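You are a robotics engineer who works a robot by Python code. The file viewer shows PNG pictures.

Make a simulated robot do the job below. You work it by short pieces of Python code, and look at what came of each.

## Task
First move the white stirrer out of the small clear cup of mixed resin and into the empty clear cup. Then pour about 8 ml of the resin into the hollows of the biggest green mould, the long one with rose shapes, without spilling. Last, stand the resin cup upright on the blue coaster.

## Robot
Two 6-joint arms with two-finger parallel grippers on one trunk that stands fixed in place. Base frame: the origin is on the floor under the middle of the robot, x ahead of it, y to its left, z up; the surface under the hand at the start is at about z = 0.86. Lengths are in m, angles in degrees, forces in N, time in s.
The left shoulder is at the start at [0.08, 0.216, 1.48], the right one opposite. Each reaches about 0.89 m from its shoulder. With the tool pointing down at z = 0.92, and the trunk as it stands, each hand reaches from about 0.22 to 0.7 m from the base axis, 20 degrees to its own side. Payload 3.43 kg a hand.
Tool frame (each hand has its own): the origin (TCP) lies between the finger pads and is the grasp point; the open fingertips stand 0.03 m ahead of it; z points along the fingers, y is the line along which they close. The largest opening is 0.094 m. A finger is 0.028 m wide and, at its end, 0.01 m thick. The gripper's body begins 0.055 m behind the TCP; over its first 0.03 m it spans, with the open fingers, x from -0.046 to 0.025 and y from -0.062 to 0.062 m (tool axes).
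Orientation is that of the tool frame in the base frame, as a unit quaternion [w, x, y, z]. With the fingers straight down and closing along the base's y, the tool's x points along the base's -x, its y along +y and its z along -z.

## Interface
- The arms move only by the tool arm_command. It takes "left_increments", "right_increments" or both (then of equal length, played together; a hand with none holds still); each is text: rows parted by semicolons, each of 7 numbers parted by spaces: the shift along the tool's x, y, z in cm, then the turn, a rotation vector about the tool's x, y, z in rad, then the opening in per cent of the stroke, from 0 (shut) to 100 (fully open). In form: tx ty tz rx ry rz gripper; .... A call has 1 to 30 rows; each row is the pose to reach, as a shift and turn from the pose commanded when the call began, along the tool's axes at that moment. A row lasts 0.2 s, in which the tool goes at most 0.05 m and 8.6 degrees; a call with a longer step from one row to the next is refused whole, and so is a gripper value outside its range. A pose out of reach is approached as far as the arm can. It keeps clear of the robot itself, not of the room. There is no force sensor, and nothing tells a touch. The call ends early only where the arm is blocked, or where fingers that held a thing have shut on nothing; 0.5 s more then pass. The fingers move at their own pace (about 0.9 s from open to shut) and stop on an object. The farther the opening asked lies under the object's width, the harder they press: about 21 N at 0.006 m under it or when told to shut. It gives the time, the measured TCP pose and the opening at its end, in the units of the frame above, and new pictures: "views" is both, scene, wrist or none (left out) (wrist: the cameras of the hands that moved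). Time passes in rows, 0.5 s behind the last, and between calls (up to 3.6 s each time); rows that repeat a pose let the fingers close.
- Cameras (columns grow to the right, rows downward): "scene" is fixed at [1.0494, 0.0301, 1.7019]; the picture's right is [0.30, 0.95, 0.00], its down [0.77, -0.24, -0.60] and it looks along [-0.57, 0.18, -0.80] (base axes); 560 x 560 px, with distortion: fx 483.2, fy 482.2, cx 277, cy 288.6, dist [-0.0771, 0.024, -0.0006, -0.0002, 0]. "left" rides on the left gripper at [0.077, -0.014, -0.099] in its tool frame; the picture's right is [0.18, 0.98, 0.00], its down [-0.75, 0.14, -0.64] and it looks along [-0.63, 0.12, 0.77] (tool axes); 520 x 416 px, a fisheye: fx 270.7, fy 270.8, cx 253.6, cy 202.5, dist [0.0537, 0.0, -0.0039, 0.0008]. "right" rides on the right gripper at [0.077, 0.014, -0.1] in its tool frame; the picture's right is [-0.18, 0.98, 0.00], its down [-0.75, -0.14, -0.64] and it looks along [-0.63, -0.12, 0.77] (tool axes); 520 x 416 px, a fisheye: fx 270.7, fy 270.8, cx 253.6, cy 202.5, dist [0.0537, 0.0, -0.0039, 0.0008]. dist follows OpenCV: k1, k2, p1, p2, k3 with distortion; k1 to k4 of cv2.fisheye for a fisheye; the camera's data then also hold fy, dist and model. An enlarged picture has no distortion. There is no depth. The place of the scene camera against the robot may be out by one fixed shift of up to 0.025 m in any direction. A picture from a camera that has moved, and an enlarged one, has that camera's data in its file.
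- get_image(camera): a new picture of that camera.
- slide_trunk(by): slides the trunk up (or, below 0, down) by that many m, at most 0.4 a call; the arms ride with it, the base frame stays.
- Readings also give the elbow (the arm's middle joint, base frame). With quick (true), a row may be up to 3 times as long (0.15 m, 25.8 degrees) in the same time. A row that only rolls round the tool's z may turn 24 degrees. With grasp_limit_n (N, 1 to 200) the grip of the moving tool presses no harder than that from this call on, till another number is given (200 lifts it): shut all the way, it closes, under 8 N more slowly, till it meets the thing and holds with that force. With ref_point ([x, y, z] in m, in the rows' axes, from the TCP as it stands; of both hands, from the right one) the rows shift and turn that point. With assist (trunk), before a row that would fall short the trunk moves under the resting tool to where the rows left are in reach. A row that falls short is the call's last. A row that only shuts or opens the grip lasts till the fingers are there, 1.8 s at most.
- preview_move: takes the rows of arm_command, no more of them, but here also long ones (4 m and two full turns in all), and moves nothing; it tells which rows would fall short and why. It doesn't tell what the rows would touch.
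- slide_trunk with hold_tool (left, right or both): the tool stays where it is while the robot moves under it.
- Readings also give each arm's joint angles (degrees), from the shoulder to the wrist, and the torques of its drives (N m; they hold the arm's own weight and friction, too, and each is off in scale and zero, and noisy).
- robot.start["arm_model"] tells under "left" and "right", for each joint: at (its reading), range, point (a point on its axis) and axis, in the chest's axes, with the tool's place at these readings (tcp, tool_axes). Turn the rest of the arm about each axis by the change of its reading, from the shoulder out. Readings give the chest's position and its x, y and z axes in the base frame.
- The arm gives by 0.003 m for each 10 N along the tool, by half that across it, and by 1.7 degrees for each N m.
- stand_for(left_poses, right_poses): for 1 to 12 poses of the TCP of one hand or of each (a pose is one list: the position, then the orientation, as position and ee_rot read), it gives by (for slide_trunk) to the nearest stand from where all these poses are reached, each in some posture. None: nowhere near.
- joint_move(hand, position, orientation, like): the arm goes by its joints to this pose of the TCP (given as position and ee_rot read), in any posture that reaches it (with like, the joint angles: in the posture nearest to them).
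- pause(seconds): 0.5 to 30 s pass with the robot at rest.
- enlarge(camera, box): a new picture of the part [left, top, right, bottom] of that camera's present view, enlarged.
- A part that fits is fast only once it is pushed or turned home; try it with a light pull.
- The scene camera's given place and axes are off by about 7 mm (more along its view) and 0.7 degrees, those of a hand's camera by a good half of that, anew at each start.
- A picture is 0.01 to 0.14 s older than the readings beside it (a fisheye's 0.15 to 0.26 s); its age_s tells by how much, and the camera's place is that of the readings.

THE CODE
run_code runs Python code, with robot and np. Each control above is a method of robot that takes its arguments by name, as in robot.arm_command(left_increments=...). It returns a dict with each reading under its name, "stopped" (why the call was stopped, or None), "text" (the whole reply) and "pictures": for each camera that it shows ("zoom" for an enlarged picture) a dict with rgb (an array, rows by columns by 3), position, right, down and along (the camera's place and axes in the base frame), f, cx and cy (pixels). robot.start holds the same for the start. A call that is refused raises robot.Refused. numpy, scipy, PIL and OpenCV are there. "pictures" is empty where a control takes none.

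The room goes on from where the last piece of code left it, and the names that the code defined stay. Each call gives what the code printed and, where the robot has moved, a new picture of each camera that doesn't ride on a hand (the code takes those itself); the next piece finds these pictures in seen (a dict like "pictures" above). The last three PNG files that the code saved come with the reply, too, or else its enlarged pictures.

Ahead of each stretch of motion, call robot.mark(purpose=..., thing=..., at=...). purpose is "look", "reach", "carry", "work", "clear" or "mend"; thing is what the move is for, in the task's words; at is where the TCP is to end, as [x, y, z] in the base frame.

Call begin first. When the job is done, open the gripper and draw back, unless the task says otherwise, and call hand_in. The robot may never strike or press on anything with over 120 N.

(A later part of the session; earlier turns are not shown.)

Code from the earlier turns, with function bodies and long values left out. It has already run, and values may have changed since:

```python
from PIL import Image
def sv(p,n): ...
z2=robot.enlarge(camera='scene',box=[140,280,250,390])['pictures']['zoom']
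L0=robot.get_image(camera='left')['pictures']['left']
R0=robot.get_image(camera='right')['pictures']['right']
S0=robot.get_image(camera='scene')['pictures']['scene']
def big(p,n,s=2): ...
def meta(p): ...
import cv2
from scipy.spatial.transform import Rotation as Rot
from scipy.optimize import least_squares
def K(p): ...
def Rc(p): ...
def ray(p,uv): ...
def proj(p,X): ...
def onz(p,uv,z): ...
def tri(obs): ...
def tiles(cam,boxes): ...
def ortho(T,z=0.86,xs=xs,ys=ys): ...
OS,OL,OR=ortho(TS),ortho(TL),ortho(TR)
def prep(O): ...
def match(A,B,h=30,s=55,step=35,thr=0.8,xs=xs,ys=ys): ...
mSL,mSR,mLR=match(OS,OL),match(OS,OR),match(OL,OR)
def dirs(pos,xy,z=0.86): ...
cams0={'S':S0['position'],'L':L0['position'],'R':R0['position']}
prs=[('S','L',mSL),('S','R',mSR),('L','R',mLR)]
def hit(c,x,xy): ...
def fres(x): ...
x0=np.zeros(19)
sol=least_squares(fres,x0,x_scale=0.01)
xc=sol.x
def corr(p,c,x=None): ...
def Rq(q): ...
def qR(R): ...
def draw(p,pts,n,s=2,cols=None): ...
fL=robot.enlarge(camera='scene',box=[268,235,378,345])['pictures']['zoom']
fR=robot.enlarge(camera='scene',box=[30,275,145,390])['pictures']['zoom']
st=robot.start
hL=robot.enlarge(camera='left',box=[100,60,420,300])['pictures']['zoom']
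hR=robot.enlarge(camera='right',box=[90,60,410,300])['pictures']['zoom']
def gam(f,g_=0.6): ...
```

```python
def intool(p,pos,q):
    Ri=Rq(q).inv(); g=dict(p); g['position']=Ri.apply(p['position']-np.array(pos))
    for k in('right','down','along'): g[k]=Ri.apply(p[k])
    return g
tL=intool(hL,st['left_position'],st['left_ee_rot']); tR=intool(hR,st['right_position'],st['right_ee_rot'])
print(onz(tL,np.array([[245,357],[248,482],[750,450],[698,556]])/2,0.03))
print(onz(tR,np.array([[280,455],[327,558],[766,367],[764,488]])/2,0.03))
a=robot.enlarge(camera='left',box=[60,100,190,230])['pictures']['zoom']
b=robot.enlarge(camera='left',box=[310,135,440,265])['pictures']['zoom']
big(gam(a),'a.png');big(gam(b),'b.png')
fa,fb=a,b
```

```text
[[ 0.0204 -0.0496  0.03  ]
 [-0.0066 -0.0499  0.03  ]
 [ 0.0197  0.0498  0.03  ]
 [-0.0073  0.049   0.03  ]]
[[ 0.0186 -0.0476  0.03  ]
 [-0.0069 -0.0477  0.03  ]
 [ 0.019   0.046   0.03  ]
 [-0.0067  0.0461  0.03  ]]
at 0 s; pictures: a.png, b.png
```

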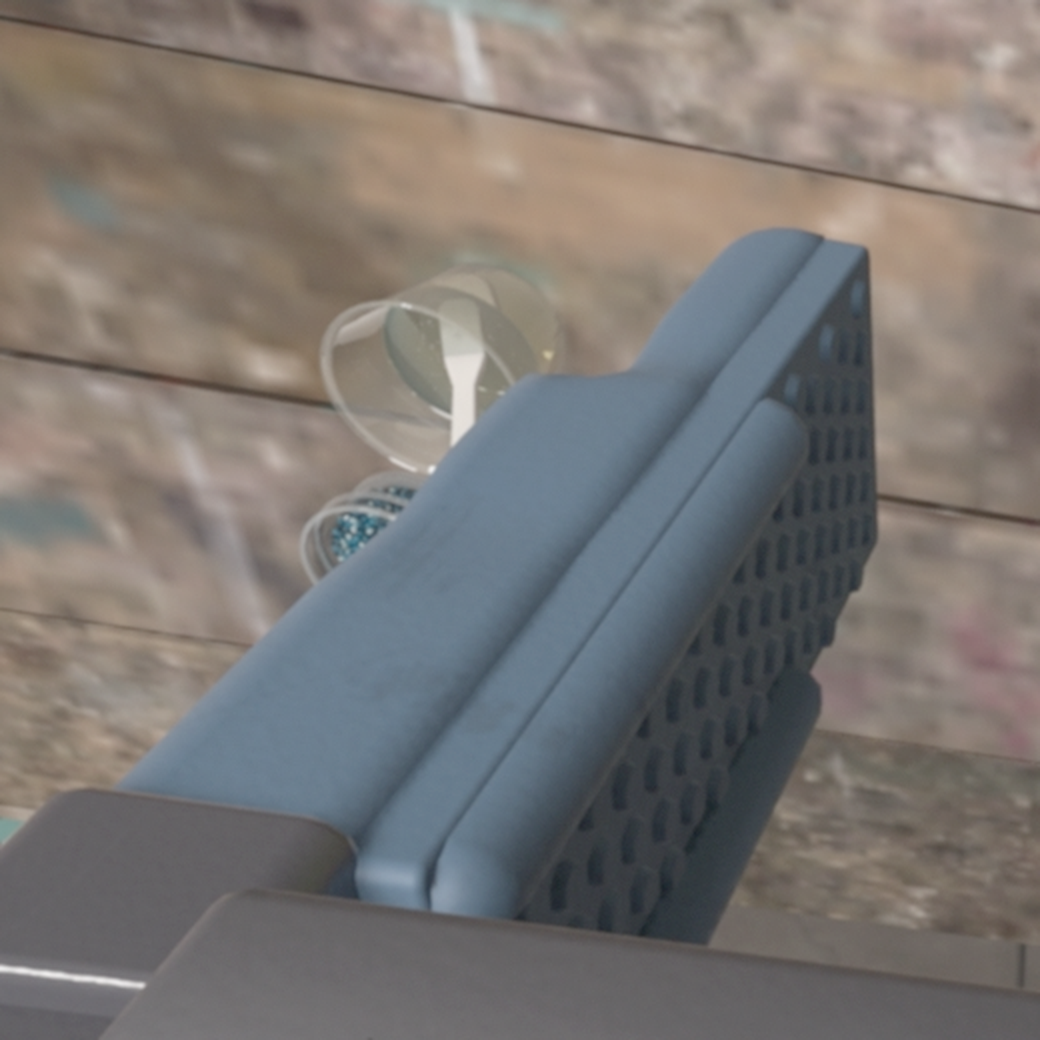

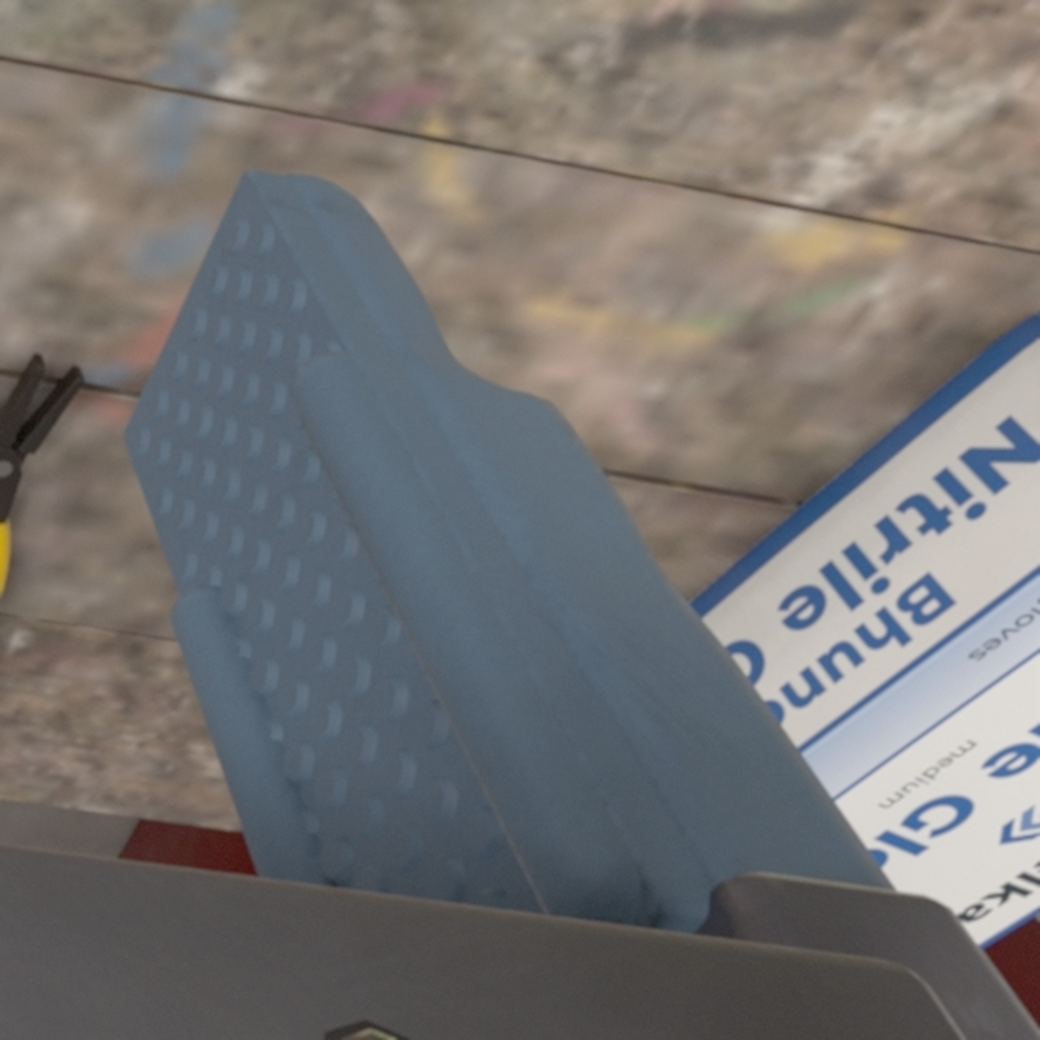

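```python
def h2(u): return (np.array(u,float)+.5)/2-.5
def T_(h,X): return Rq(st[h+'_ee_rot']).inv().apply(X-np.array(st[h+'_position']))
obsF=[('left',fL,(849,747),fb,(126,435)),('left',fL,(777,606),fb,(248,172)),('left',fL,(228,915),fa,(877,545)),
('right',fR,(391,883),hR,(327,558)),('right',fR,(385,740),hR,(280,455)),('right',fR,(990,725),hR,(764,488))]
for h,s_,u,c,v in obsF:
    X,e=tri([(corr(s_,'S'),h2(u)),(corr(c,h[0].upper()),h2(v))]); X2,e2=tri([(corr(s_,'S'),h2(u)),(c,h2(v))])
    print(h,T_(h,X),np.round(e,4),T_(h,X2),np.round(e2,4))
```

```text
left [-0.0041  0.0439  0.0274] [0.0001 0.0001] [-0.0046  0.0452  0.0257] [0.0018 0.0018]
left [0.0225 0.0437 0.0272] [0.0001 0.0001] [0.0222 0.0452 0.0256] [0.0019 0.0019]
left [-0.0045 -0.0505  0.0269] [0. 0.] [-0.0052 -0.0497  0.0264] [0.001 0.001]
right [-0.0059 -0.0463  0.029 ] [0. 0.] [-0.0059 -0.0467  0.0288] [0.0005 0.0005]
right [ 0.0204 -0.0456  0.0276] [0.0001 0.0001] [ 0.0201 -0.0458  0.027 ] [0.0004 0.0004]
right [-0.0058  0.0481  0.0288] [0.0001 0.0001] [-0.0058  0.047   0.0294] [0.0012 0.0012]
at 0 s; pictures: none, as the robot has not moved
```

```python
FO=[('left','S',fL,(849,747),0,1),('left','S',fL,(777,606),1,1),('left','S',fL,(228,915),0,-1),
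('right','S',fR,(391,883),0,-1),('right','S',fR,(385,740),1,-1),('right','S',fR,(990,725),0,1),
('left','L',fb,(126,435),0,1),('left','L',fb,(248,172),1,1),('left','L',fa,(877,545),0,-1),('left','L',fa,(867,248),1,-1),
('right','R',hR,(327,558),0,-1),('right','R',hR,(280,455),1,-1),('right','R',hR,(764,488),0,1),('right','R',hR,(766,367),1,1)]
def fing(x):
    r=[]
    for h,c,p,u,ix,sy in FO:
        X=np.array(st[h+'_position'])+Rq(st[h+'_ee_rot']).apply([x[19+ix],sy*x[21],x[22]])
        q=corr(p,c,x); r+=list(np.cross(X-q['position'],ray(q,h2(u))[0]))
    return np.array(r)
def fres2(x): return np.r_[fres(x[:19]),fing(x)/0.0006,(x[21]-.047)/.001,(x[22]-.03)/.001]
sol=least_squares(fres2,np.r_[xc[:19],-.006,.02,.047,.03],x_scale=0.01); xc=sol.x
print(xc[:6],xc[6:12],xc[12:18],xc[18:]); print(np.abs(fing(xc)).max())
for a,b,m in prs: print(np.median(np.abs(hit(a,xc,m[:,:2])-hit(b,xc,m[:,2:])),0))
g=intool(corr(fa,'L'),st['left_position'],st['left_ee_rot'])
def ony(p,uv,y):
    d=ray(p,uv); return p['position']+d*((y-p['position'][1])/d[:,1])[:,None]
print(ony(g,h2([[867,248],[765,397],[440,858],[877,545],[808,668]]),-xc[21]))
g=intool(corr(fb,'L'),st['left_position'],st['left_ee_rot'])
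print(ony(g,h2([[248,172],[345,355],[640,880],[126,435],[185,595]]),xc[21]))
eS=robot.enlarge(camera='scene',box=[194,308,244,358])['pictures']['zoom']
rS=robot.enlarge(camera='scene',box=[194,467,244,517])['pictures']['zoom']
big(gam(eS,.8),'a.png');big(gam(rS,.8),'b.png')
rL=robot.enlarge(camera='left',box=[82,115,132,165])['pictures']['zoom']; big(gam(rL,.8),'c.png')
```

```text
[0.0043 0.0062 0.0039 0.0001 0.0256 0.0015] [ 0.0015  0.0008 -0.0034 -0.0038  0.0003  0.0028] [-0.0017  0.0015  0.0017 -0.0006  0.0036 -0.0053] [ 0.861  -0.0062  0.0207  0.0477  0.0298]
0.0008050538645520688
[0.0003 0.0001]
[0.0003 0.0001]
[0.0001 0.0001]
[[ 0.0217 -0.0477  0.0273]
 [ 0.0212 -0.0477  0.0023]
 [ 0.0209 -0.0477 -0.0435]
 [-0.0056 -0.0477  0.0274]
 [-0.0047 -0.0477  0.0071]]
[[ 0.0207  0.0477  0.0293]
 [ 0.0203  0.0477  0.0033]
 [ 0.0205  0.0477 -0.0431]
 [-0.0064  0.0477  0.0295]
 [-0.0061  0.0477  0.0073]]
at 0 s; pictures: a.png, b.png, c.png
```

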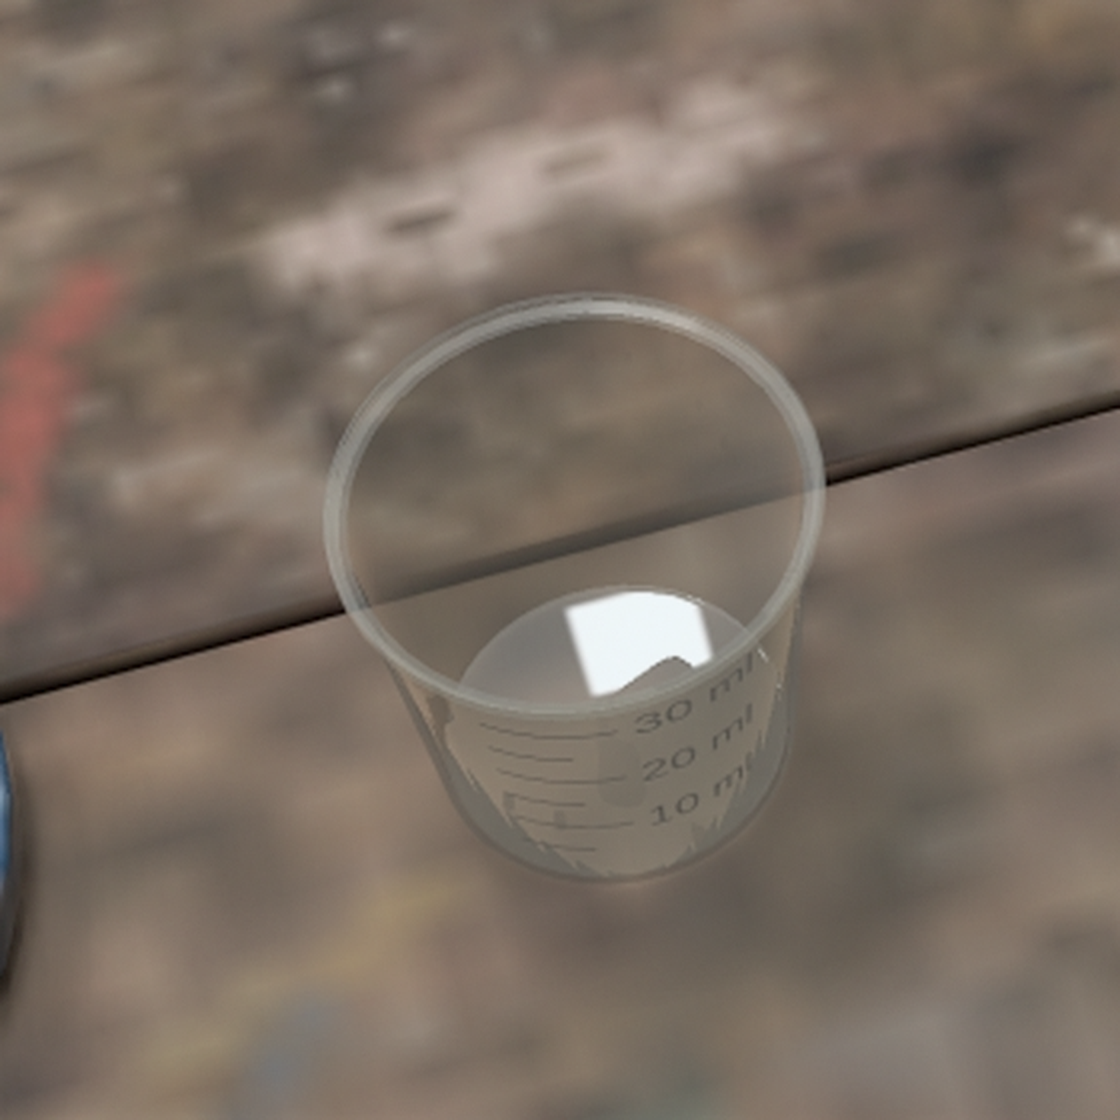

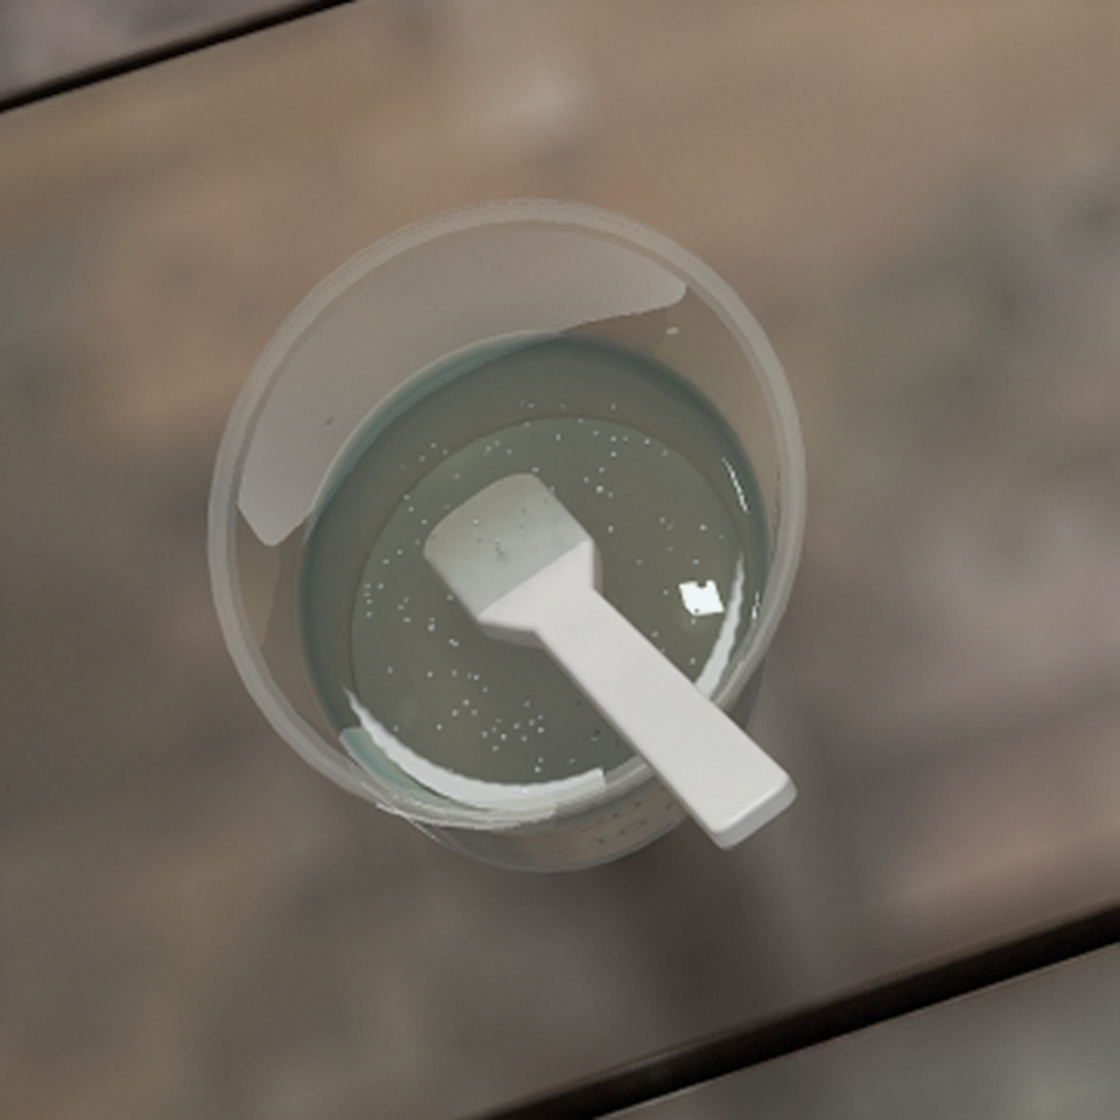

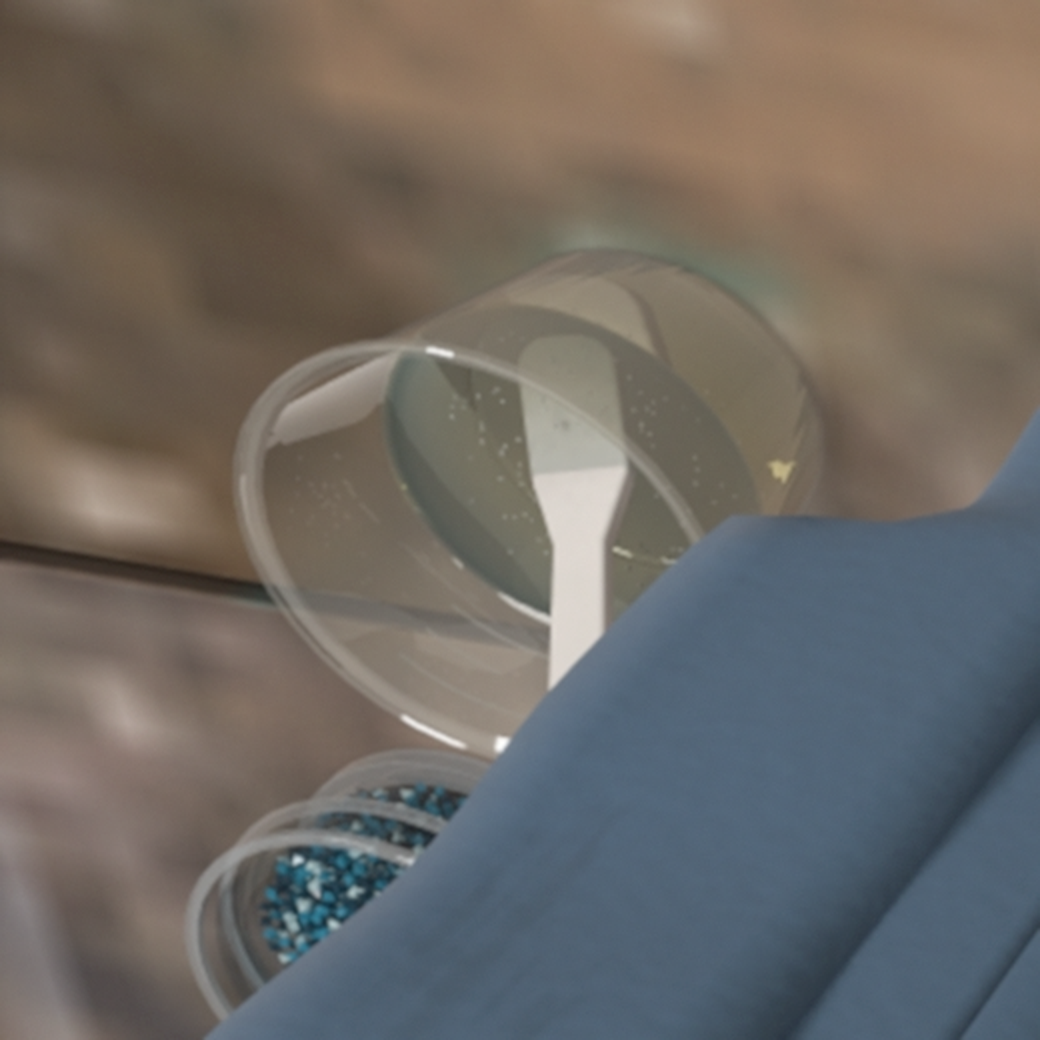

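```python
ZT=xc[18]
def fitcirc(obs,x0,fixz=None):
    def f(x):
        z=x[2] if fixz is None else fixz
        return np.concatenate([np.linalg.norm(onz(p,u,z)[:,:2]-x[:2],axis=1)-x[3] for p,u in obs]+[[0 if fixz is None else x[2]-fixz]])
    s=least_squares(f,x0,x_scale=0.01); return s.x,float(np.abs(s.fun).max())
cS,cL,cE=corr(rS,'S'),corr(rL,'L'),corr(eS,'S')
rimS=h2([[530,198],[208,540],[805,485],[300,300],[730,290],[280,735],[480,826],[760,650]])
rimL=h2([[235,470],[380,338],[280,375],[280,615],[380,712],[470,752],[560,385],[660,475]])
print('rim',fitcirc([(cS,rimS),(cL,rimL)],[.82,0,.9,.02]))
liqS=h2([[550,331],[298,600],[772,550],[370,410],[700,395],[335,725]])
liqL=h2([[384,410],[402,352],[520,303],[640,350],[720,430],[757,505],[450,555],[530,615],[402,487]])
print('liq',fitcirc([(cS,liqS),(cL,liqL)],[.82,0,.88,.018]))
print('waterline',tri([(cS,h2((478,615))),(cL,h2((533,475)))]),tri([(cS,h2((587,540))),(cL,h2((625,465)))]))
print('neck',tri([(cS,h2((537,630))),(cL,h2((553,545)))]),tri([(cS,h2((595,590))),(cL,h2((603,542)))]))
for z in(.91,.92,.93,.94): print(onz(cS,h2([[720,838],[792,778]]),z))
print('empty rim',fitcirc([(cE,h2([[590,291],[323,520],[826,490],[560,720],[400,358],[750,348],[380,650],[770,628]]))],[.52,.07,.9,.02],0.902))
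print('empty base',fitcirc([(cE,h2([[610,882],[790,735],[450,790],[510,857],[730,835]]))],[.52,.07,.86,.015],ZT))
eR=robot.enlarge(camera='right',box=[330,0,490,60])['pictures']['zoom']; big(gam(eR,.8),'a.png')
mS=robot.enlarge(camera='scene',box=[374,232,430,288])['pictures']['zoom']; big(mS,'b.png')
mL=robot.enlarge(camera='left',box=[440,0,520,70])['pictures']['zoom']; big(mL,'c.png')
```

```text
rim (array([0.8158, 0.0024, 0.9006, 0.0225]), 0.0007543341847373007)
liq (array([0.8157, 0.0024, 0.8816, 0.0179]), 0.0004782196864503985)
waterline (array([ 0.8169, -0.0023,  0.8802]), [6.260981779314005e-06, 6.260981779354069e-06]) (array([0.814 , 0.0069, 0.88  ]), [5.282177151318675e-05, 5.2821771513234695e-05])
neck (array([0.8209, 0.0018, 0.8864]), [0.00019871973447806908, 0.00019871973447812793]) (array([0.8196, 0.0068, 0.8864]), [7.759909862094451e-05, 7.759909862081677e-05])
[[0.8457 0.0124 0.91  ]
 [0.8433 0.0183 0.91  ]]
[[0.8483 0.0127 0.92  ]
 [0.846  0.0186 0.92  ]]
[[0.851  0.013  0.93  ]
 [0.8486 0.0188 0.93  ]]
[[0.8536 0.0133 0.94  ]
 [0.8513 0.019  0.94  ]]
empty rim (array([0.5188, 0.0795, 0.902 , 0.0225]), 0.0004441465752774397)
empty base (array([0.5171, 0.0796, 0.861 , 0.0161]), 0.00013829387586120068)
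at 0 s; pictures: a.png, b.png, c.png
```

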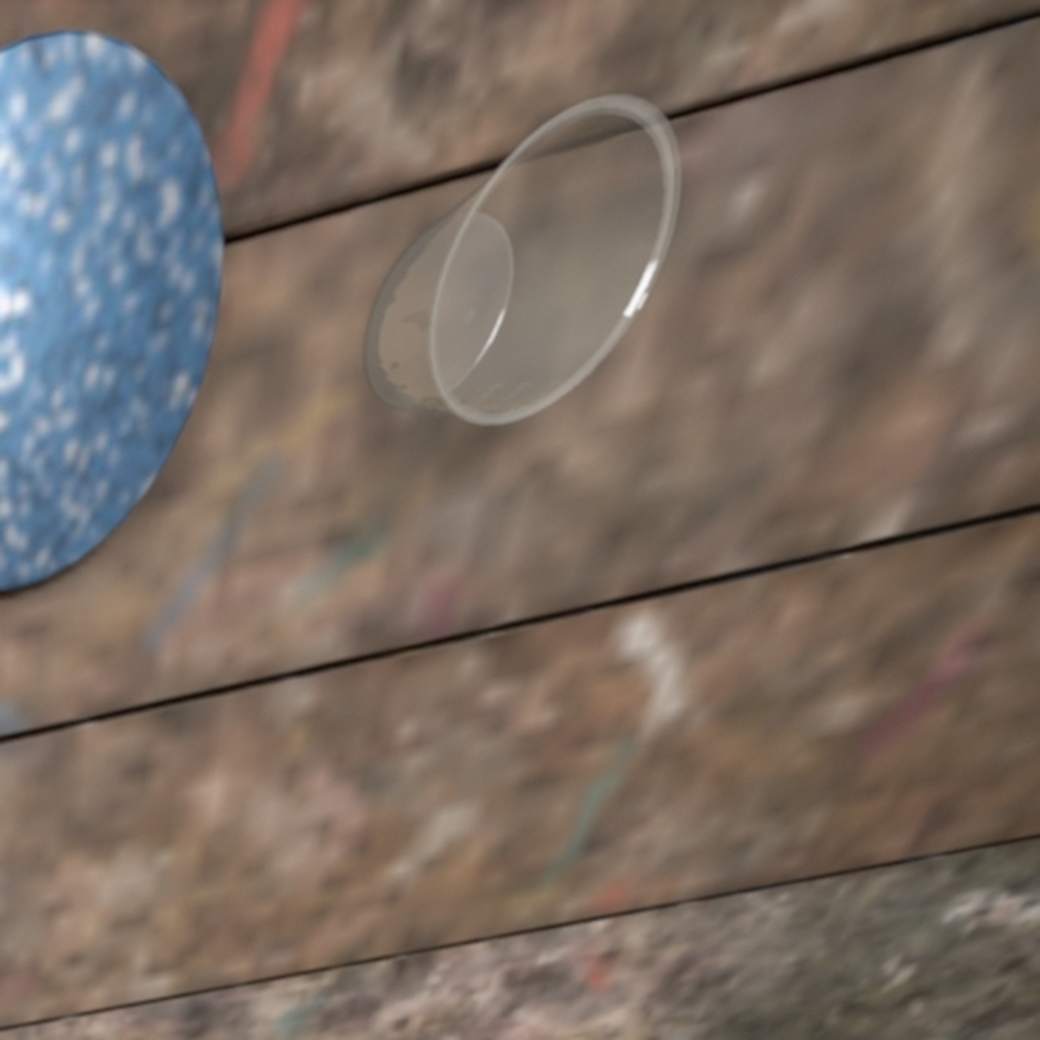

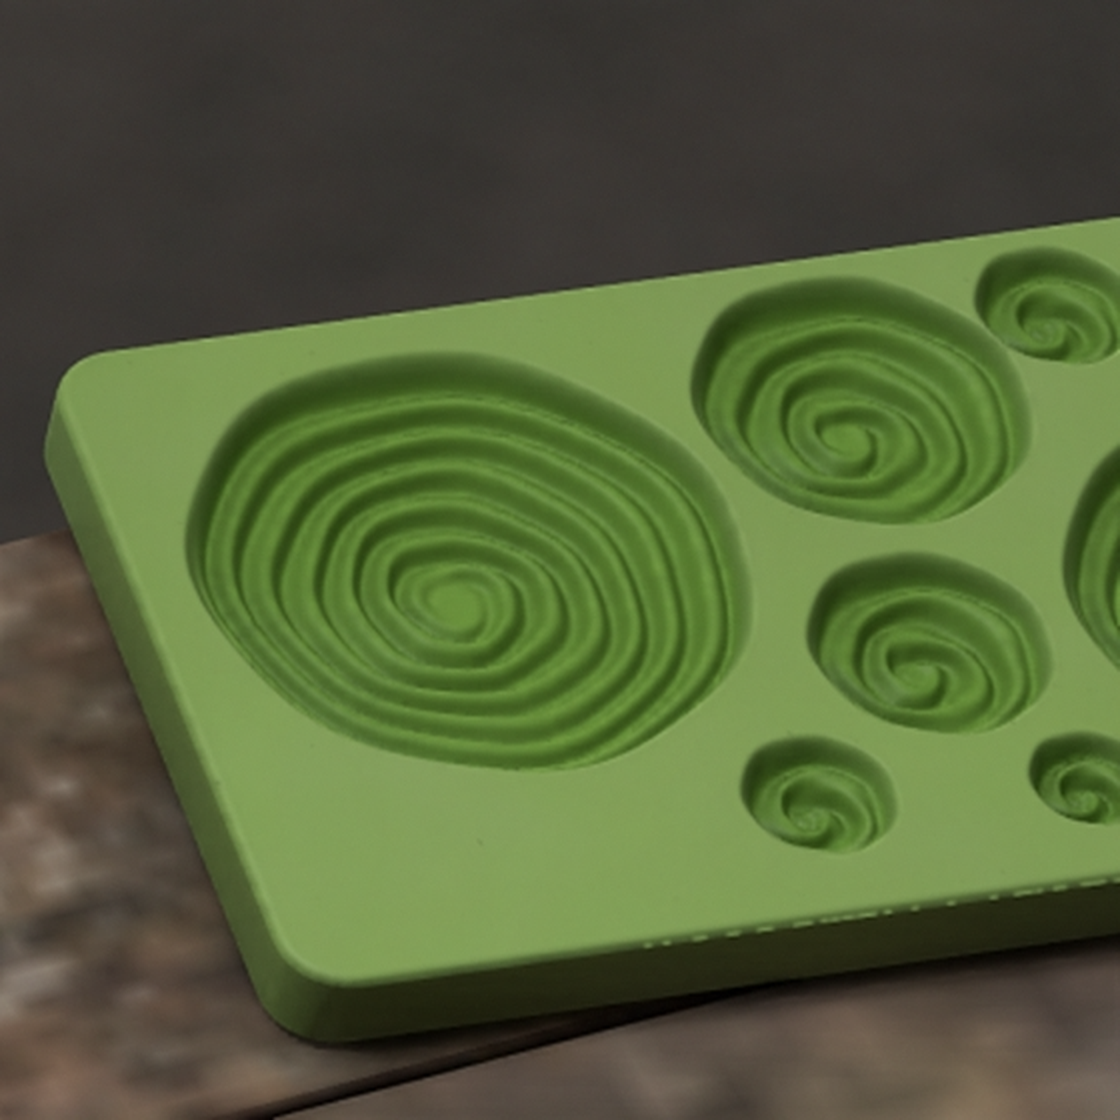

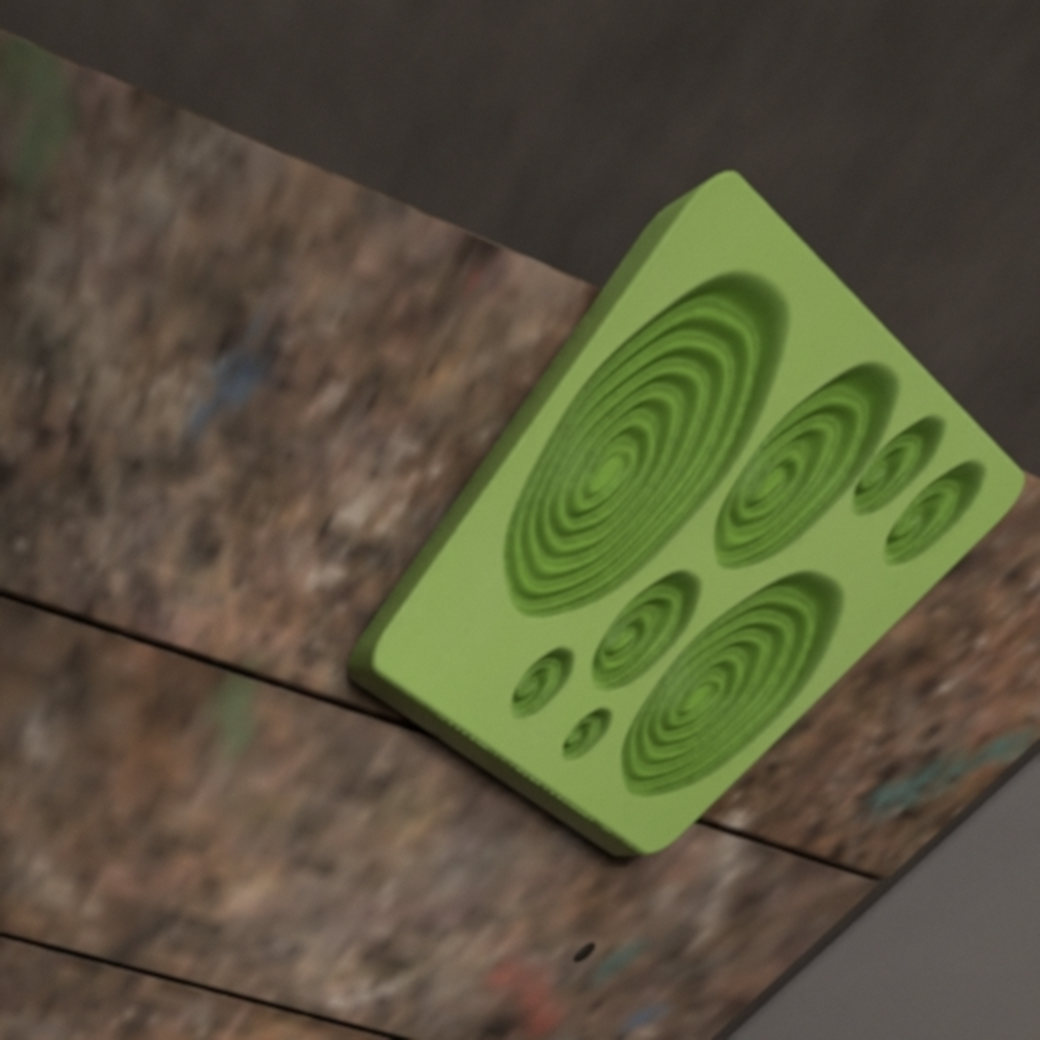

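```python
a_,b_=corr(mS,'S'),corr(mL,'L')
hS=h2([[440,351],[300,372],[215,450],[185,550],[240,660],[350,740],[520,772],[640,748],[735,665],[755,590],[715,485],[590,395]])
hLl=h2([[740,270],[790,320],[755,425],[680,535],[590,600],[530,617],[503,555],[540,450],[610,358],[680,297]])
print('hollow',fitcirc([(a_,hS),(b_,hLl)],[.44,.5,.872,.03]))
print('centre',tri([(a_,h2((455,603))),(b_,h2((608,470)))]))
print('centre2',tri([(a_,h2((845,437))),(b_,h2((770,482)))]))
print('corner',tri([(a_,h2((300,972))),(b_,h2((375,663)))]),tri([(a_,h2((293,1037))),(b_,h2((351,675)))]))
print('empty rim',fitcirc([(cE,h2([[590,291],[323,520],[826,490],[560,720],[400,358],[750,348],[380,650],[770,628]])),(corr(eR,'R'),h2([[620,94],[680,170],[640,315],[495,425],[430,340],[490,180],[570,392]]))],[.52,.07,.9,.02]))
c2=corr(z2,'S')
print('coaster',fitcirc([(c2,np.array([[54,345],[178,242],[277,320],[150,433],[90,278],[250,270],[245,395],[80,405]])),(corr(eR,'R'),h2([[80,31],[170,85],[222,240],[190,420],[100,545],[10,590]]))],[.5,-.02,.87,.04]))
print('bottle caps',tri([(corr(S0,'S'),h2((250,808))),(corr(R0,'R'),h2((543,306)))]),tri([(corr(S0,'S'),h2((181,829))),(corr(R0,'R'),h2((428,330)))]))
print('glitter',onz(corr(S0,'S'),h2([[416,1080],[391,1080]]),0.885))
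# arm model
AM=st['arm_model']
def fk(h,q,full=False):
    m=AM[h]; R=np.eye(3); t=np.zeros(3); pts=[]
    for i in range(7):
        ax=np.array(m['axis'][i]); p=np.array(m['point'][i]); pts.append(R@p+t)
        if np.linalg.norm(ax)<.5: continue
        Ri=Rot.from_rotvec(ax/np.linalg.norm(ax)*np.radians(q[i]-m['at'][i])).as_matrix()
        t=t+R@(p-Ri@p); R=R@Ri
    P=R@np.array(m['tcp'])+t; A=R@np.array(m['tool_axes']).T
    return (P,A,np.array(pts)) if full else (P,A)
def ik(h,P,R,zc,q0):
    idx=[0,1,3,4,5,6]; c=np.array([0.001,0,zc])
    def f(x):
        q=np.zeros(7);q[idx]=x; p,A=fk(h,q)
        return np.r_[p+c-P,0.2*Rot.from_matrix(A@R.as_matrix().T).as_rotvec()]
    s=least_squares(f,np.array(q0,float)[idx],method='lm'); q=np.zeros(7);q[idx]=s.x
    pts=fk(h,q,True)[2]+c
    rg=np.array(AM[h]['range']); mar=np.minimum(q-rg[:,0],rg[:,1]-q)[idx].min()
    return q,np.linalg.norm(s.fun),mar,pts[3],pts[5]
RD=Rq([0,0,1,0])
def ori(az,al,roll=0):
    return Rot.from_euler('z',az,degrees=True)*Rot.from_euler('y',-al,degrees=True)*RD*Rot.from_euler('z',roll,degrees=True)
print(ori(0,45).as_matrix().T)
```

```text
hollow (array([0.4359, 0.5161, 0.8722, 0.0326]), 0.0012398886619120475)
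centre (array([0.4351, 0.5166, 0.8635]), [0.0001763610099461652, 0.00017636100994602527])
centre2 (array([0.4278, 0.5705, 0.8659]), [0.00013861841349439773, 0.00013861841349449146])
corner (array([0.4908, 0.4672, 0.8797]), [0.0007962462089329822, 0.0007962462089330641]) (array([0.492 , 0.4679, 0.8696]), [0.0011704669893748472, 0.0011704669893749])
empty rim (array([0.5179, 0.0796, 0.9007, 0.0225]), 0.0005829920491646906)
coaster (array([ 0.5054, -0.019 ,  0.87  ,  0.0441]), 0.001183744665211879)
bottle caps (array([ 0.6583, -0.1077,  0.9718]), [0.0005032997379114999, 0.000503299737911534]) (array([ 0.6604, -0.1639,  0.9722]), [3.6266334106268444e-05, 3.626633410616419e-05])
glitter [[ 0.8819 -0.0291  0.885 ]
 [ 0.8762 -0.0477  0.885 ]]
[[-0.7071  0.     -0.7071]
 [ 0.      1.      0.    ]
 [ 0.7071  0.     -0.7071]]
at 0 s; pictures: none, as the robot has not moved
```

```python
CUP=np.array([0.8158,0.0024,ZT]); EMP=np.array([0.5179,0.0796,ZT]); COA=np.array([0.5054,-0.019,0.87]); HOL=np.array([0.4359,0.5161,0.8722])
# stirrer grasp
azs=22; u=np.array([np.cos(np.radians(azs)),np.sin(np.radians(azs)),0]); ax=u*np.sin(np.radians(40))+np.array([0,0,np.cos(np.radians(40))])
Rs=ori(azs,50); top=np.array([0.8474,0.0157,0.921])+Rs.apply([0,0,0.0014])
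Ps=top-Rs.apply([0.0207-0.016,0,0.023]); print(Ps)
qr=st['right_joint angles']; ql=st['left_joint angles']
for zc in(1.27,1.29,1.31):
    print('stir',zc,ik('right',Ps,Rs,zc,[-15,60,0,40,0,-50,0]))
print('place',ik('right',Ps+EMP-CUP,Rs,1.29,qr))
def cuptcp(base,R,h=0.026,g=(0.007,0,0.016)): return base+[0,0,h]-R.apply(g)
for az in(-16,-8,0):
    R=ori(az,50); print('cup',az,ik('left',cuptcp(CUP,R),R,1.29,[-15,60,0,40,0,-50,0]))
for zc in(1.42,1.45,1.48):
  for az in(-16,0,20,40):
    q=np.array([40,10,0,90,0,-60,0.]); o=[]
    for tl in(0,20,45,55,65,75):
        R=ori(az,50-tl); lip_t=np.array([0.007,0,0.016])+ori(0,50).inv().apply([0.0225,0,0.014])
        q,e,m,_,_=ik('left',HOL+[0,0,0.035]-R.apply(lip_t),R,zc,q); o.append((tl,round(e,3),int(q[3]),int(q[4]),int(q[5])))
    print(zc,az,o)
for az in(-29,-10,0,10):
    R=ori(az,50); print('coaster',az,ik('left',cuptcp(COA,R),R,1.45,[-30,10,0,90,0,-50,0]))
```

```text
[0.8349 0.0106 0.9385]
stir 1.27 (array([-15.3819,  53.0362,   0.    ,  41.4954,   7.1793, -44.9617,  -9.3497]), np.float64(3.517784765102705e-16), np.float64(39.49542582838922), array([ 0.3813, -0.133 ,  1.082 ]), array([ 0.6893, -0.0482,  1.0703]))
stir 1.29 (array([-15.3819,  53.5415,   0.    ,  36.9   ,   7.7502, -40.9062, -10.1288]), np.float64(1.4862453159702788e-16), np.float64(34.90004456864964), array([ 0.3828, -0.1325,  1.1048]), array([ 0.6893, -0.0482,  1.0703]))
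stir 1.31 (array([-15.3819,  54.844 ,   0.    ,  30.67  ,   8.6338, -36.0286, -11.256 ]), np.float64(4.748867228015194e-16), np.float64(28.669992678403116), array([ 0.3868, -0.1314,  1.1319]), array([ 0.6893, -0.0482,  1.0703]))
place (array([-38.2122,  10.6221,   0.    , 109.8897, -12.9802, -72.114 ,  14.644 ]), np.float64(1.64994900215921e-16), np.float64(37.110339741305125), array([ 0.1617, -0.1519,  0.9409]), array([0.3914, 0.029 , 1.0703]))
cup -16 (array([-16.2127,  44.8915,   0.    ,  47.2162,  -0.2468, -42.1289,   0.3203]), np.float64(1.9840224831937263e-16), np.float64(45.216169797521815), array([0.3513, 0.1368, 1.0596]), array([0.6574, 0.0479, 1.0345]))
cup -8 (array([-18.3921,  45.4818,   0.    ,  46.0982, -11.7666, -42.6742,  15.4316]), np.float64(3.1606535949564264e-16), np.float64(44.09821484710199), array([0.3504, 0.1258, 1.0626]), array([0.6526, 0.0254, 1.0345]))
cup 0 (array([-20.4873,  47.2913,   0.    ,  42.6478, -22.6606, -44.1083,  30.1945]), np.float64(3.7205086010878653e-16), np.float64(40.64780981386323), array([0.3535, 0.1136, 1.0717]), array([0.651 , 0.0025, 1.0345]))
1.42 -16 [(0, np.float64(0.0), 86, 49, -83), (20, np.float64(0.0), 93, 28, -91), (45, np.float64(0.0), 91, 4, -103), (55, np.float64(0.0), 86, -4, -108), (65, np.float64(0.0), 80, -12, -111), (75, np.float64(0.0), 71, -20, -114)]
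1.42 0 [(0, np.float64(0.0), 95, 45, -70), (20, np.float64(0.0), 99, 23, -84), (45, np.float64(0.0), 93, 3, -103), (55, np.float64(0.0), 86, -3, -109), (65, np.float64(0.0), 78, -9, -113), (75, np.float64(0.0), 67, -15, -116)]
1.42 20 [(0, np.float64(0.0), 103, 31, -53), (20, np.float64(0.0), 105, 13, -77), (45, np.float64(0.0), 94, 1, -102), (55, np.float64(0.0), 86, -1, -110), (65, np.float64(0.0), 76, -5, -115), (75, np.float64(0.0), 63, -8, -118)]
1.42 40 [(0, np.float64(0.0), 105, 0, -43), (20, np.float64(0.0), 106, 0, -73), (45, np.float64(0.0), 95, 0, -102), (55, np.float64(0.0), 86, 0, -110), (65, np.float64(0.0), 75, 0, -116), (75, np.float64(0.0), 61, 0, -119)]
1.45 -16 [(0, np.float64(0.0), 80, 49, -80), (20, np.float64(0.0), 88, 28, -86), (45, np.float64(0.0), 86, 4, -98), (55, np.float64(0.0), 82, -4, -103), (65, np.float64(0.0), 75, -12, -106), (75, np.float64(0.0), 66, -19, -109)]
1.45 0 [(0, np.float64(0.0), 89, 46, -66), (20, np.float64(0.0), 94, 23, -79), (45, np.float64(0.0), 88, 3, -98), (55, np.float64(0.0), 82, -3, -104), (65, np.float64(0.0), 73, -9, -108), (75, np.float64(0.0), 61, -14, -111)]
1.45 20 [(0, np.float64(0.0), 97, 33, -48), (20, np.float64(0.0), 100, 14, -71), (45, np.float64(0.0), 90, 1, -97), (55, np.float64(0.0), 82, -1, -104), (65, np.float64(0.0), 71, -5, -110), (75, np.float64(0.0), 57, -7, -113)]
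1.45 40 [(0, np.float64(0.0), 99, 0, -38), (20, np.float64(0.0), 101, 0, -68), (45, np.float64(0.0), 90, 0, -97), (55, np.float64(0.0), 82, 0, -105), (65, np.float64(0.0), 70, 0, -110), (75, np.float64(0.0), 55, 0, -113)]
1.48 -16 [(0, np.float64(0.0), 73, 50, -76), (20, np.float64(0.0), 82, 28, -81), (45, np.float64(0.0), 81, 4, -93), (55, np.float64(0.0), 76, -4, -97), (65, np.float64(0.0), 69, -12, -101), (75, np.float64(0.0), 59, -19, -103)]
1.48 0 [(0, np.float64(0.0), 83, 48, -63), (20, np.float64(0.0), 89, 24, -74), (45, np.float64(0.0), 83, 3, -92), (55, np.float64(0.0), 76, -3, -98), (65, np.float64(0.0), 67, -9, -103), (75, np.float64(0.0), 54, -14, -105)]
1.48 20 [(0, np.float64(0.0), 90, 36, -44), (20, np.float64(0.0), 94, 14, -66), (45, np.float64(0.0), 85, 1, -92), (55, np.float64(0.0), 76, -1, -99), (65, np.float64(0.0), 65, -4, -104), (75, np.float64(0.0), 49, -7, -106)]
1.48 40 [(0, np.float64(0.0), 93, 0, -32), (20, np.float64(0.0), 96, 0, -63), (45, np.float64(0.0), 85, 0, -91), (55, np.float64(0.0), 76, 0, -99), (65, np.float64(0.0), 64, 0, -105), (75, np.float64(0.0), 47, 0, -107)]
coaster -29 (array([-28.8607,  -5.2653,   0.    ,  94.2542,   0.1691, -39.0084,  -0.2179]), np.float64(2.0320044546447632e-16), np.float64(52.74581657505978), array([0.0837, 0.2139, 1.0859]), array([0.3613, 0.0609, 1.0434]))
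coaster -10 (array([-38.1157,  -3.1851,   0.    ,  92.0997, -29.8077, -46.569 ,  40.4578]), np.float64(5.298593850648013e-16), np.float64(54.90026685295386), array([0.0938, 0.2052, 1.0863]), array([0.3431, 0.0097, 1.0434]))
coaster 0 (array([-42.0549,  -0.5569,   0.    ,  89.2607, -39.161 , -54.3412,  55.5146]), np.float64(4.544338252696146e-16), np.float64(57.73931176977426), array([0.1054, 0.1932, 1.0875]), array([ 0.3406, -0.0189,  1.0434]))
coaster 10 (array([-45.073 ,   2.9174,   0.    ,  85.297 , -44.9536, -62.7309,  67.2194]), np.float64(3.1307620645856856e-16), np.float64(52.26909239836914), array([0.1197, 0.1764, 1.0901]), array([ 0.3431, -0.0476,  1.0434]))
at 0 s; pictures: none, as the robot has not moved
```

```python
CMD={h:[np.array(st[h+'_position']),Rq(st[h+'_ee_rot']),100.] for h in('left','right')}
last=dict(st)
def show(r):
    global last
    last=r
    print('t',r['t'],'stopped',r['stopped'],'chest',r['chest position'])
    for h in('left','right'):
        e=(Rq(r[h+'_ee_rot'])*CMD[h][1].inv()).as_rotvec(degrees=True)
        print(h,r[h+'_position'],'err',np.array(r[h+'_position'])-CMD[h][0],np.round(e,2),'open',r[h+'_opening'],r[h+'_joint angles'])
def rows(h,W):
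    P0,R0_,_=CMD[h]; o=[]
    for P,R,g in W:
        t=R0_.inv().apply(P-P0)*100; w=(R0_.inv()*R).as_rotvec()
        o.append('%.3f %.3f %.3f %.5f %.5f %.5f %.1f'%(*t,*w,g))
    return '; '.join(o)
def go(**W):
    r=robot.arm_command(**{h+'_increments':rows(h,w) for h,w in W.items()})
    for h,w in W.items(): CMD[h]=[np.array(w[-1][0]),w[-1][1],w[-1][2]]
    show(r)
    if r['stopped']: print(r['text'])
    return r
def prev(**W):
    print(robot.preview_move(**{h+'_increments':rows(h,w) for h,w in W.items()})['text'])
def ease(n): 
    s=np.arange(1,n+1)/n; return s*s*(3-2*s)
def bez(C,s):
    C=[np.array(c,float) for c in C]
    while len(C)>1: C=[(1-s)*a+s*b for a,b in zip(C[:-1],C[1:])]
    return C[0]
def seg(a,P,R=None,g=None,n=8,via=()):
    P0,R0_,g0=a; R=R0_ if R is None else R; g=g0 if g is None else g
    w=(R0_.inv()*R).as_rotvec()
    return [(bez([P0,*via,P],s),R0_*Rot.from_rotvec(w*s),g0+(g-g0)*s) for s in ease(n)]
def trunk(by,**k):
    r=robot.slide_trunk(by=by,**k)
    for h in CMD:
        if k.get('hold_tool') not in (h,'both'): CMD[h][0]=CMD[h][0]+[0,0,by]
    show(r); return r
Ph=Ps-0.02*u+[0,0,0.045]
W=seg(CMD['right'],Ph+[0,0,0.19],Rs,36,n=12)
prev(right=W)
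robot.mark(purpose='reach',thing='white stirrer',at=Ps.tolist())
r=go(right=W)
if not r['stopped']:
    r=trunk(1.29-r['chest position'][2])
R1=robot.get_image(camera='right')['pictures']['right']; big(R1,'a.png')
L1=robot.get_image(camera='left')['pictures']['left']; big(L1,'b.png')
```

```text
every row is in reach
t 2.8 stopped None chest [0.0014, 0.0002, 1.4798]
left [0.6827, 0.2154, 1.1532] err [0.     0.0003 0.0001] [0. 0. 0.] open 0.0939 [0.0, 48.5, 0.0, 64.9, 0.0, -113.4, 0.0]
right [0.8162, 0.0028, 1.1721] err [-0.0001 -0.0003 -0.0014] [-0.07 -0.01 -0.03] open 0.035 [-15.1, 48.0, 0.0, 55.6, 6.5, -54.0, -8.3]
t 5.7 stopped None chest [-0.0002, 0.0004, 1.2914]
left [0.6821, 0.2161, 0.9654] err [-0.0006  0.001   0.0021] [0. 0. 0.] open 0.0939 [0.0, 48.5, 0.0, 64.9, 0.0, -113.4, 0.0]
right [0.8165, 0.0024, 0.9846] err [ 0.0002 -0.0007  0.0009] [-0.07 -0.01 -0.03] open 0.035 [-15.1, 48.0, 0.0, 55.7, 6.5, -54.1, -8.2]
at 6 s; pictures: scene, a.png, b.png
```

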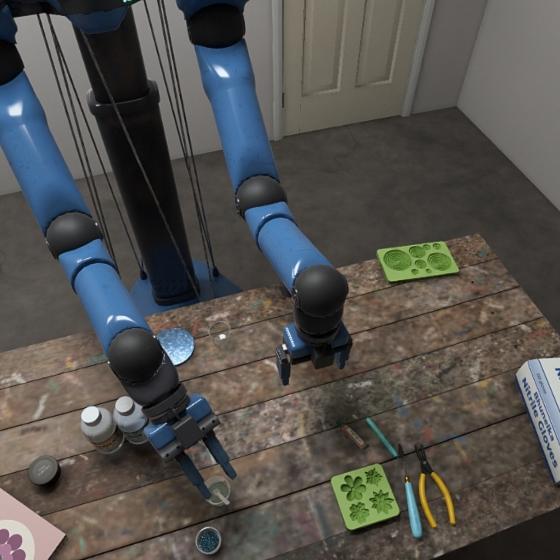

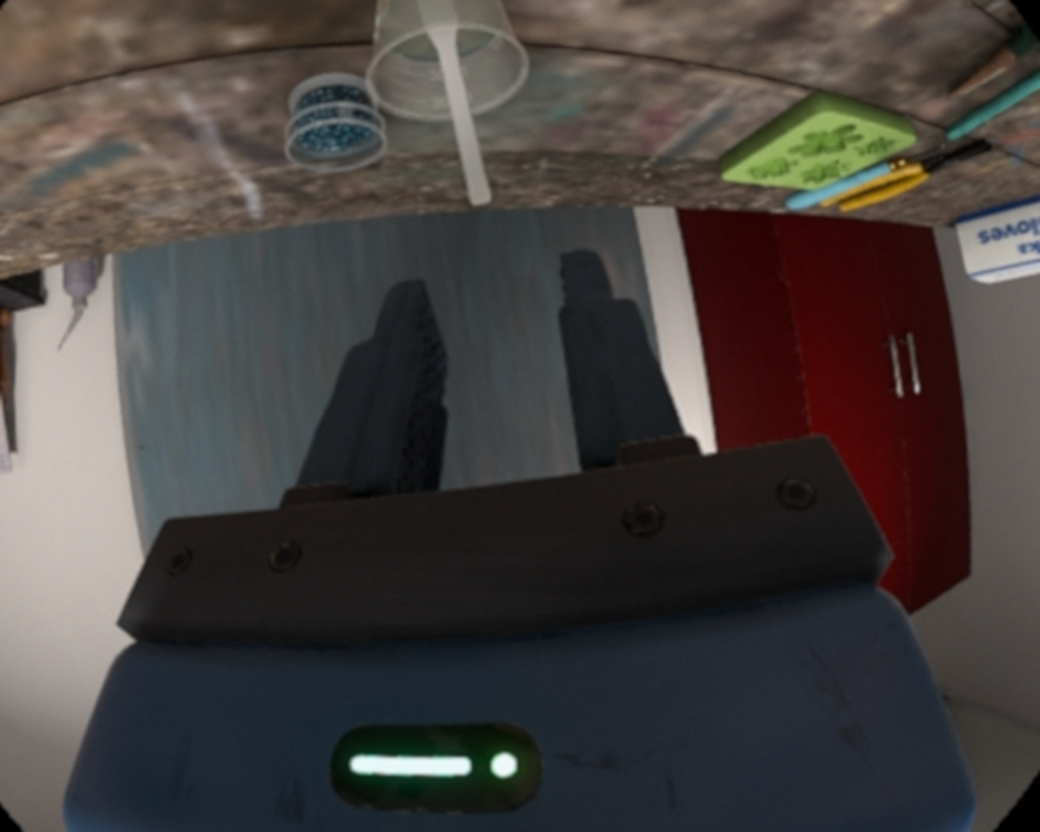

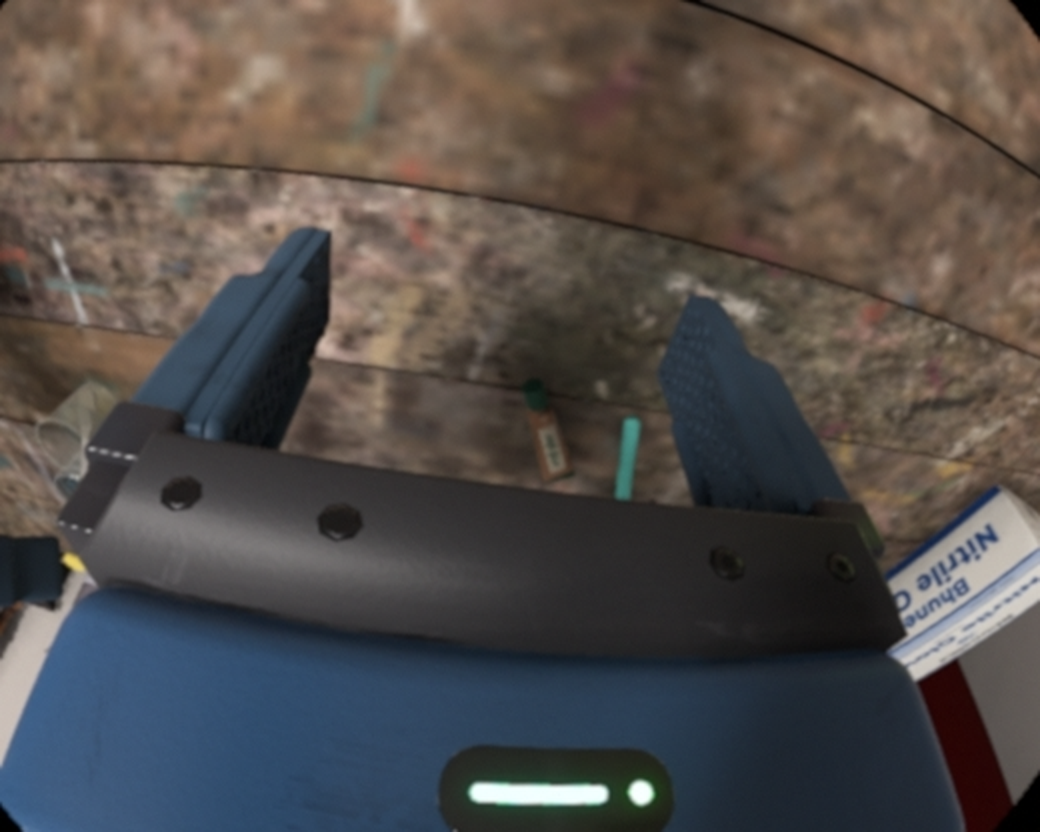

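```python
def cc(p,c):
    if c=='S': return corr(p,'S')
    p0={'L':L0,'R':R0}[c]; q0=corr(p0,c); A0=Rc(p0)
    dR=A0.T@Rc(q0); dt=A0.T@(q0['position']-p0['position'])
    A=Rc(p); q=dict(p); q['position']=p['position']+A@dt; B=A@dR
    q['right'],q['down'],q['along']=B.T
    return q
def enl(cam,box): return cc(robot.enlarge(camera=cam,box=[int(b) for b in box])['pictures']['zoom'],cam[0].upper())
def circ(c,r,R=None,n=60):
    t=np.linspace(0,2*np.pi,n,endpoint=False); v=np.c_[r*np.cos(t),r*np.sin(t),0*t]
    return np.array(c)+(v if R is None else R.apply(v))
e1=enl('right',[160,0,290,115])
draw(gam(e1,.8),[proj(e1,circ(CUP+[0,0,.0397],.0225)),proj(e1,circ(CUP,.016)),proj(e1,[[0.8474,0.0157,0.921]])],'a.png')
e2=enl('scene',[170,430,260,520])
pts=np.array([[x,sy*(last['right_opening']/2+.0007),0.0298] for x in(-.0062,.0207) for sy in(-1,1)])
draw(gam(e2,.7),[proj(e2,np.array(last['right_position'])+Rq(last['right_ee_rot']).apply(pts))],'b.png')
```

```text
at 6 s; pictures: a.png, b.png
```

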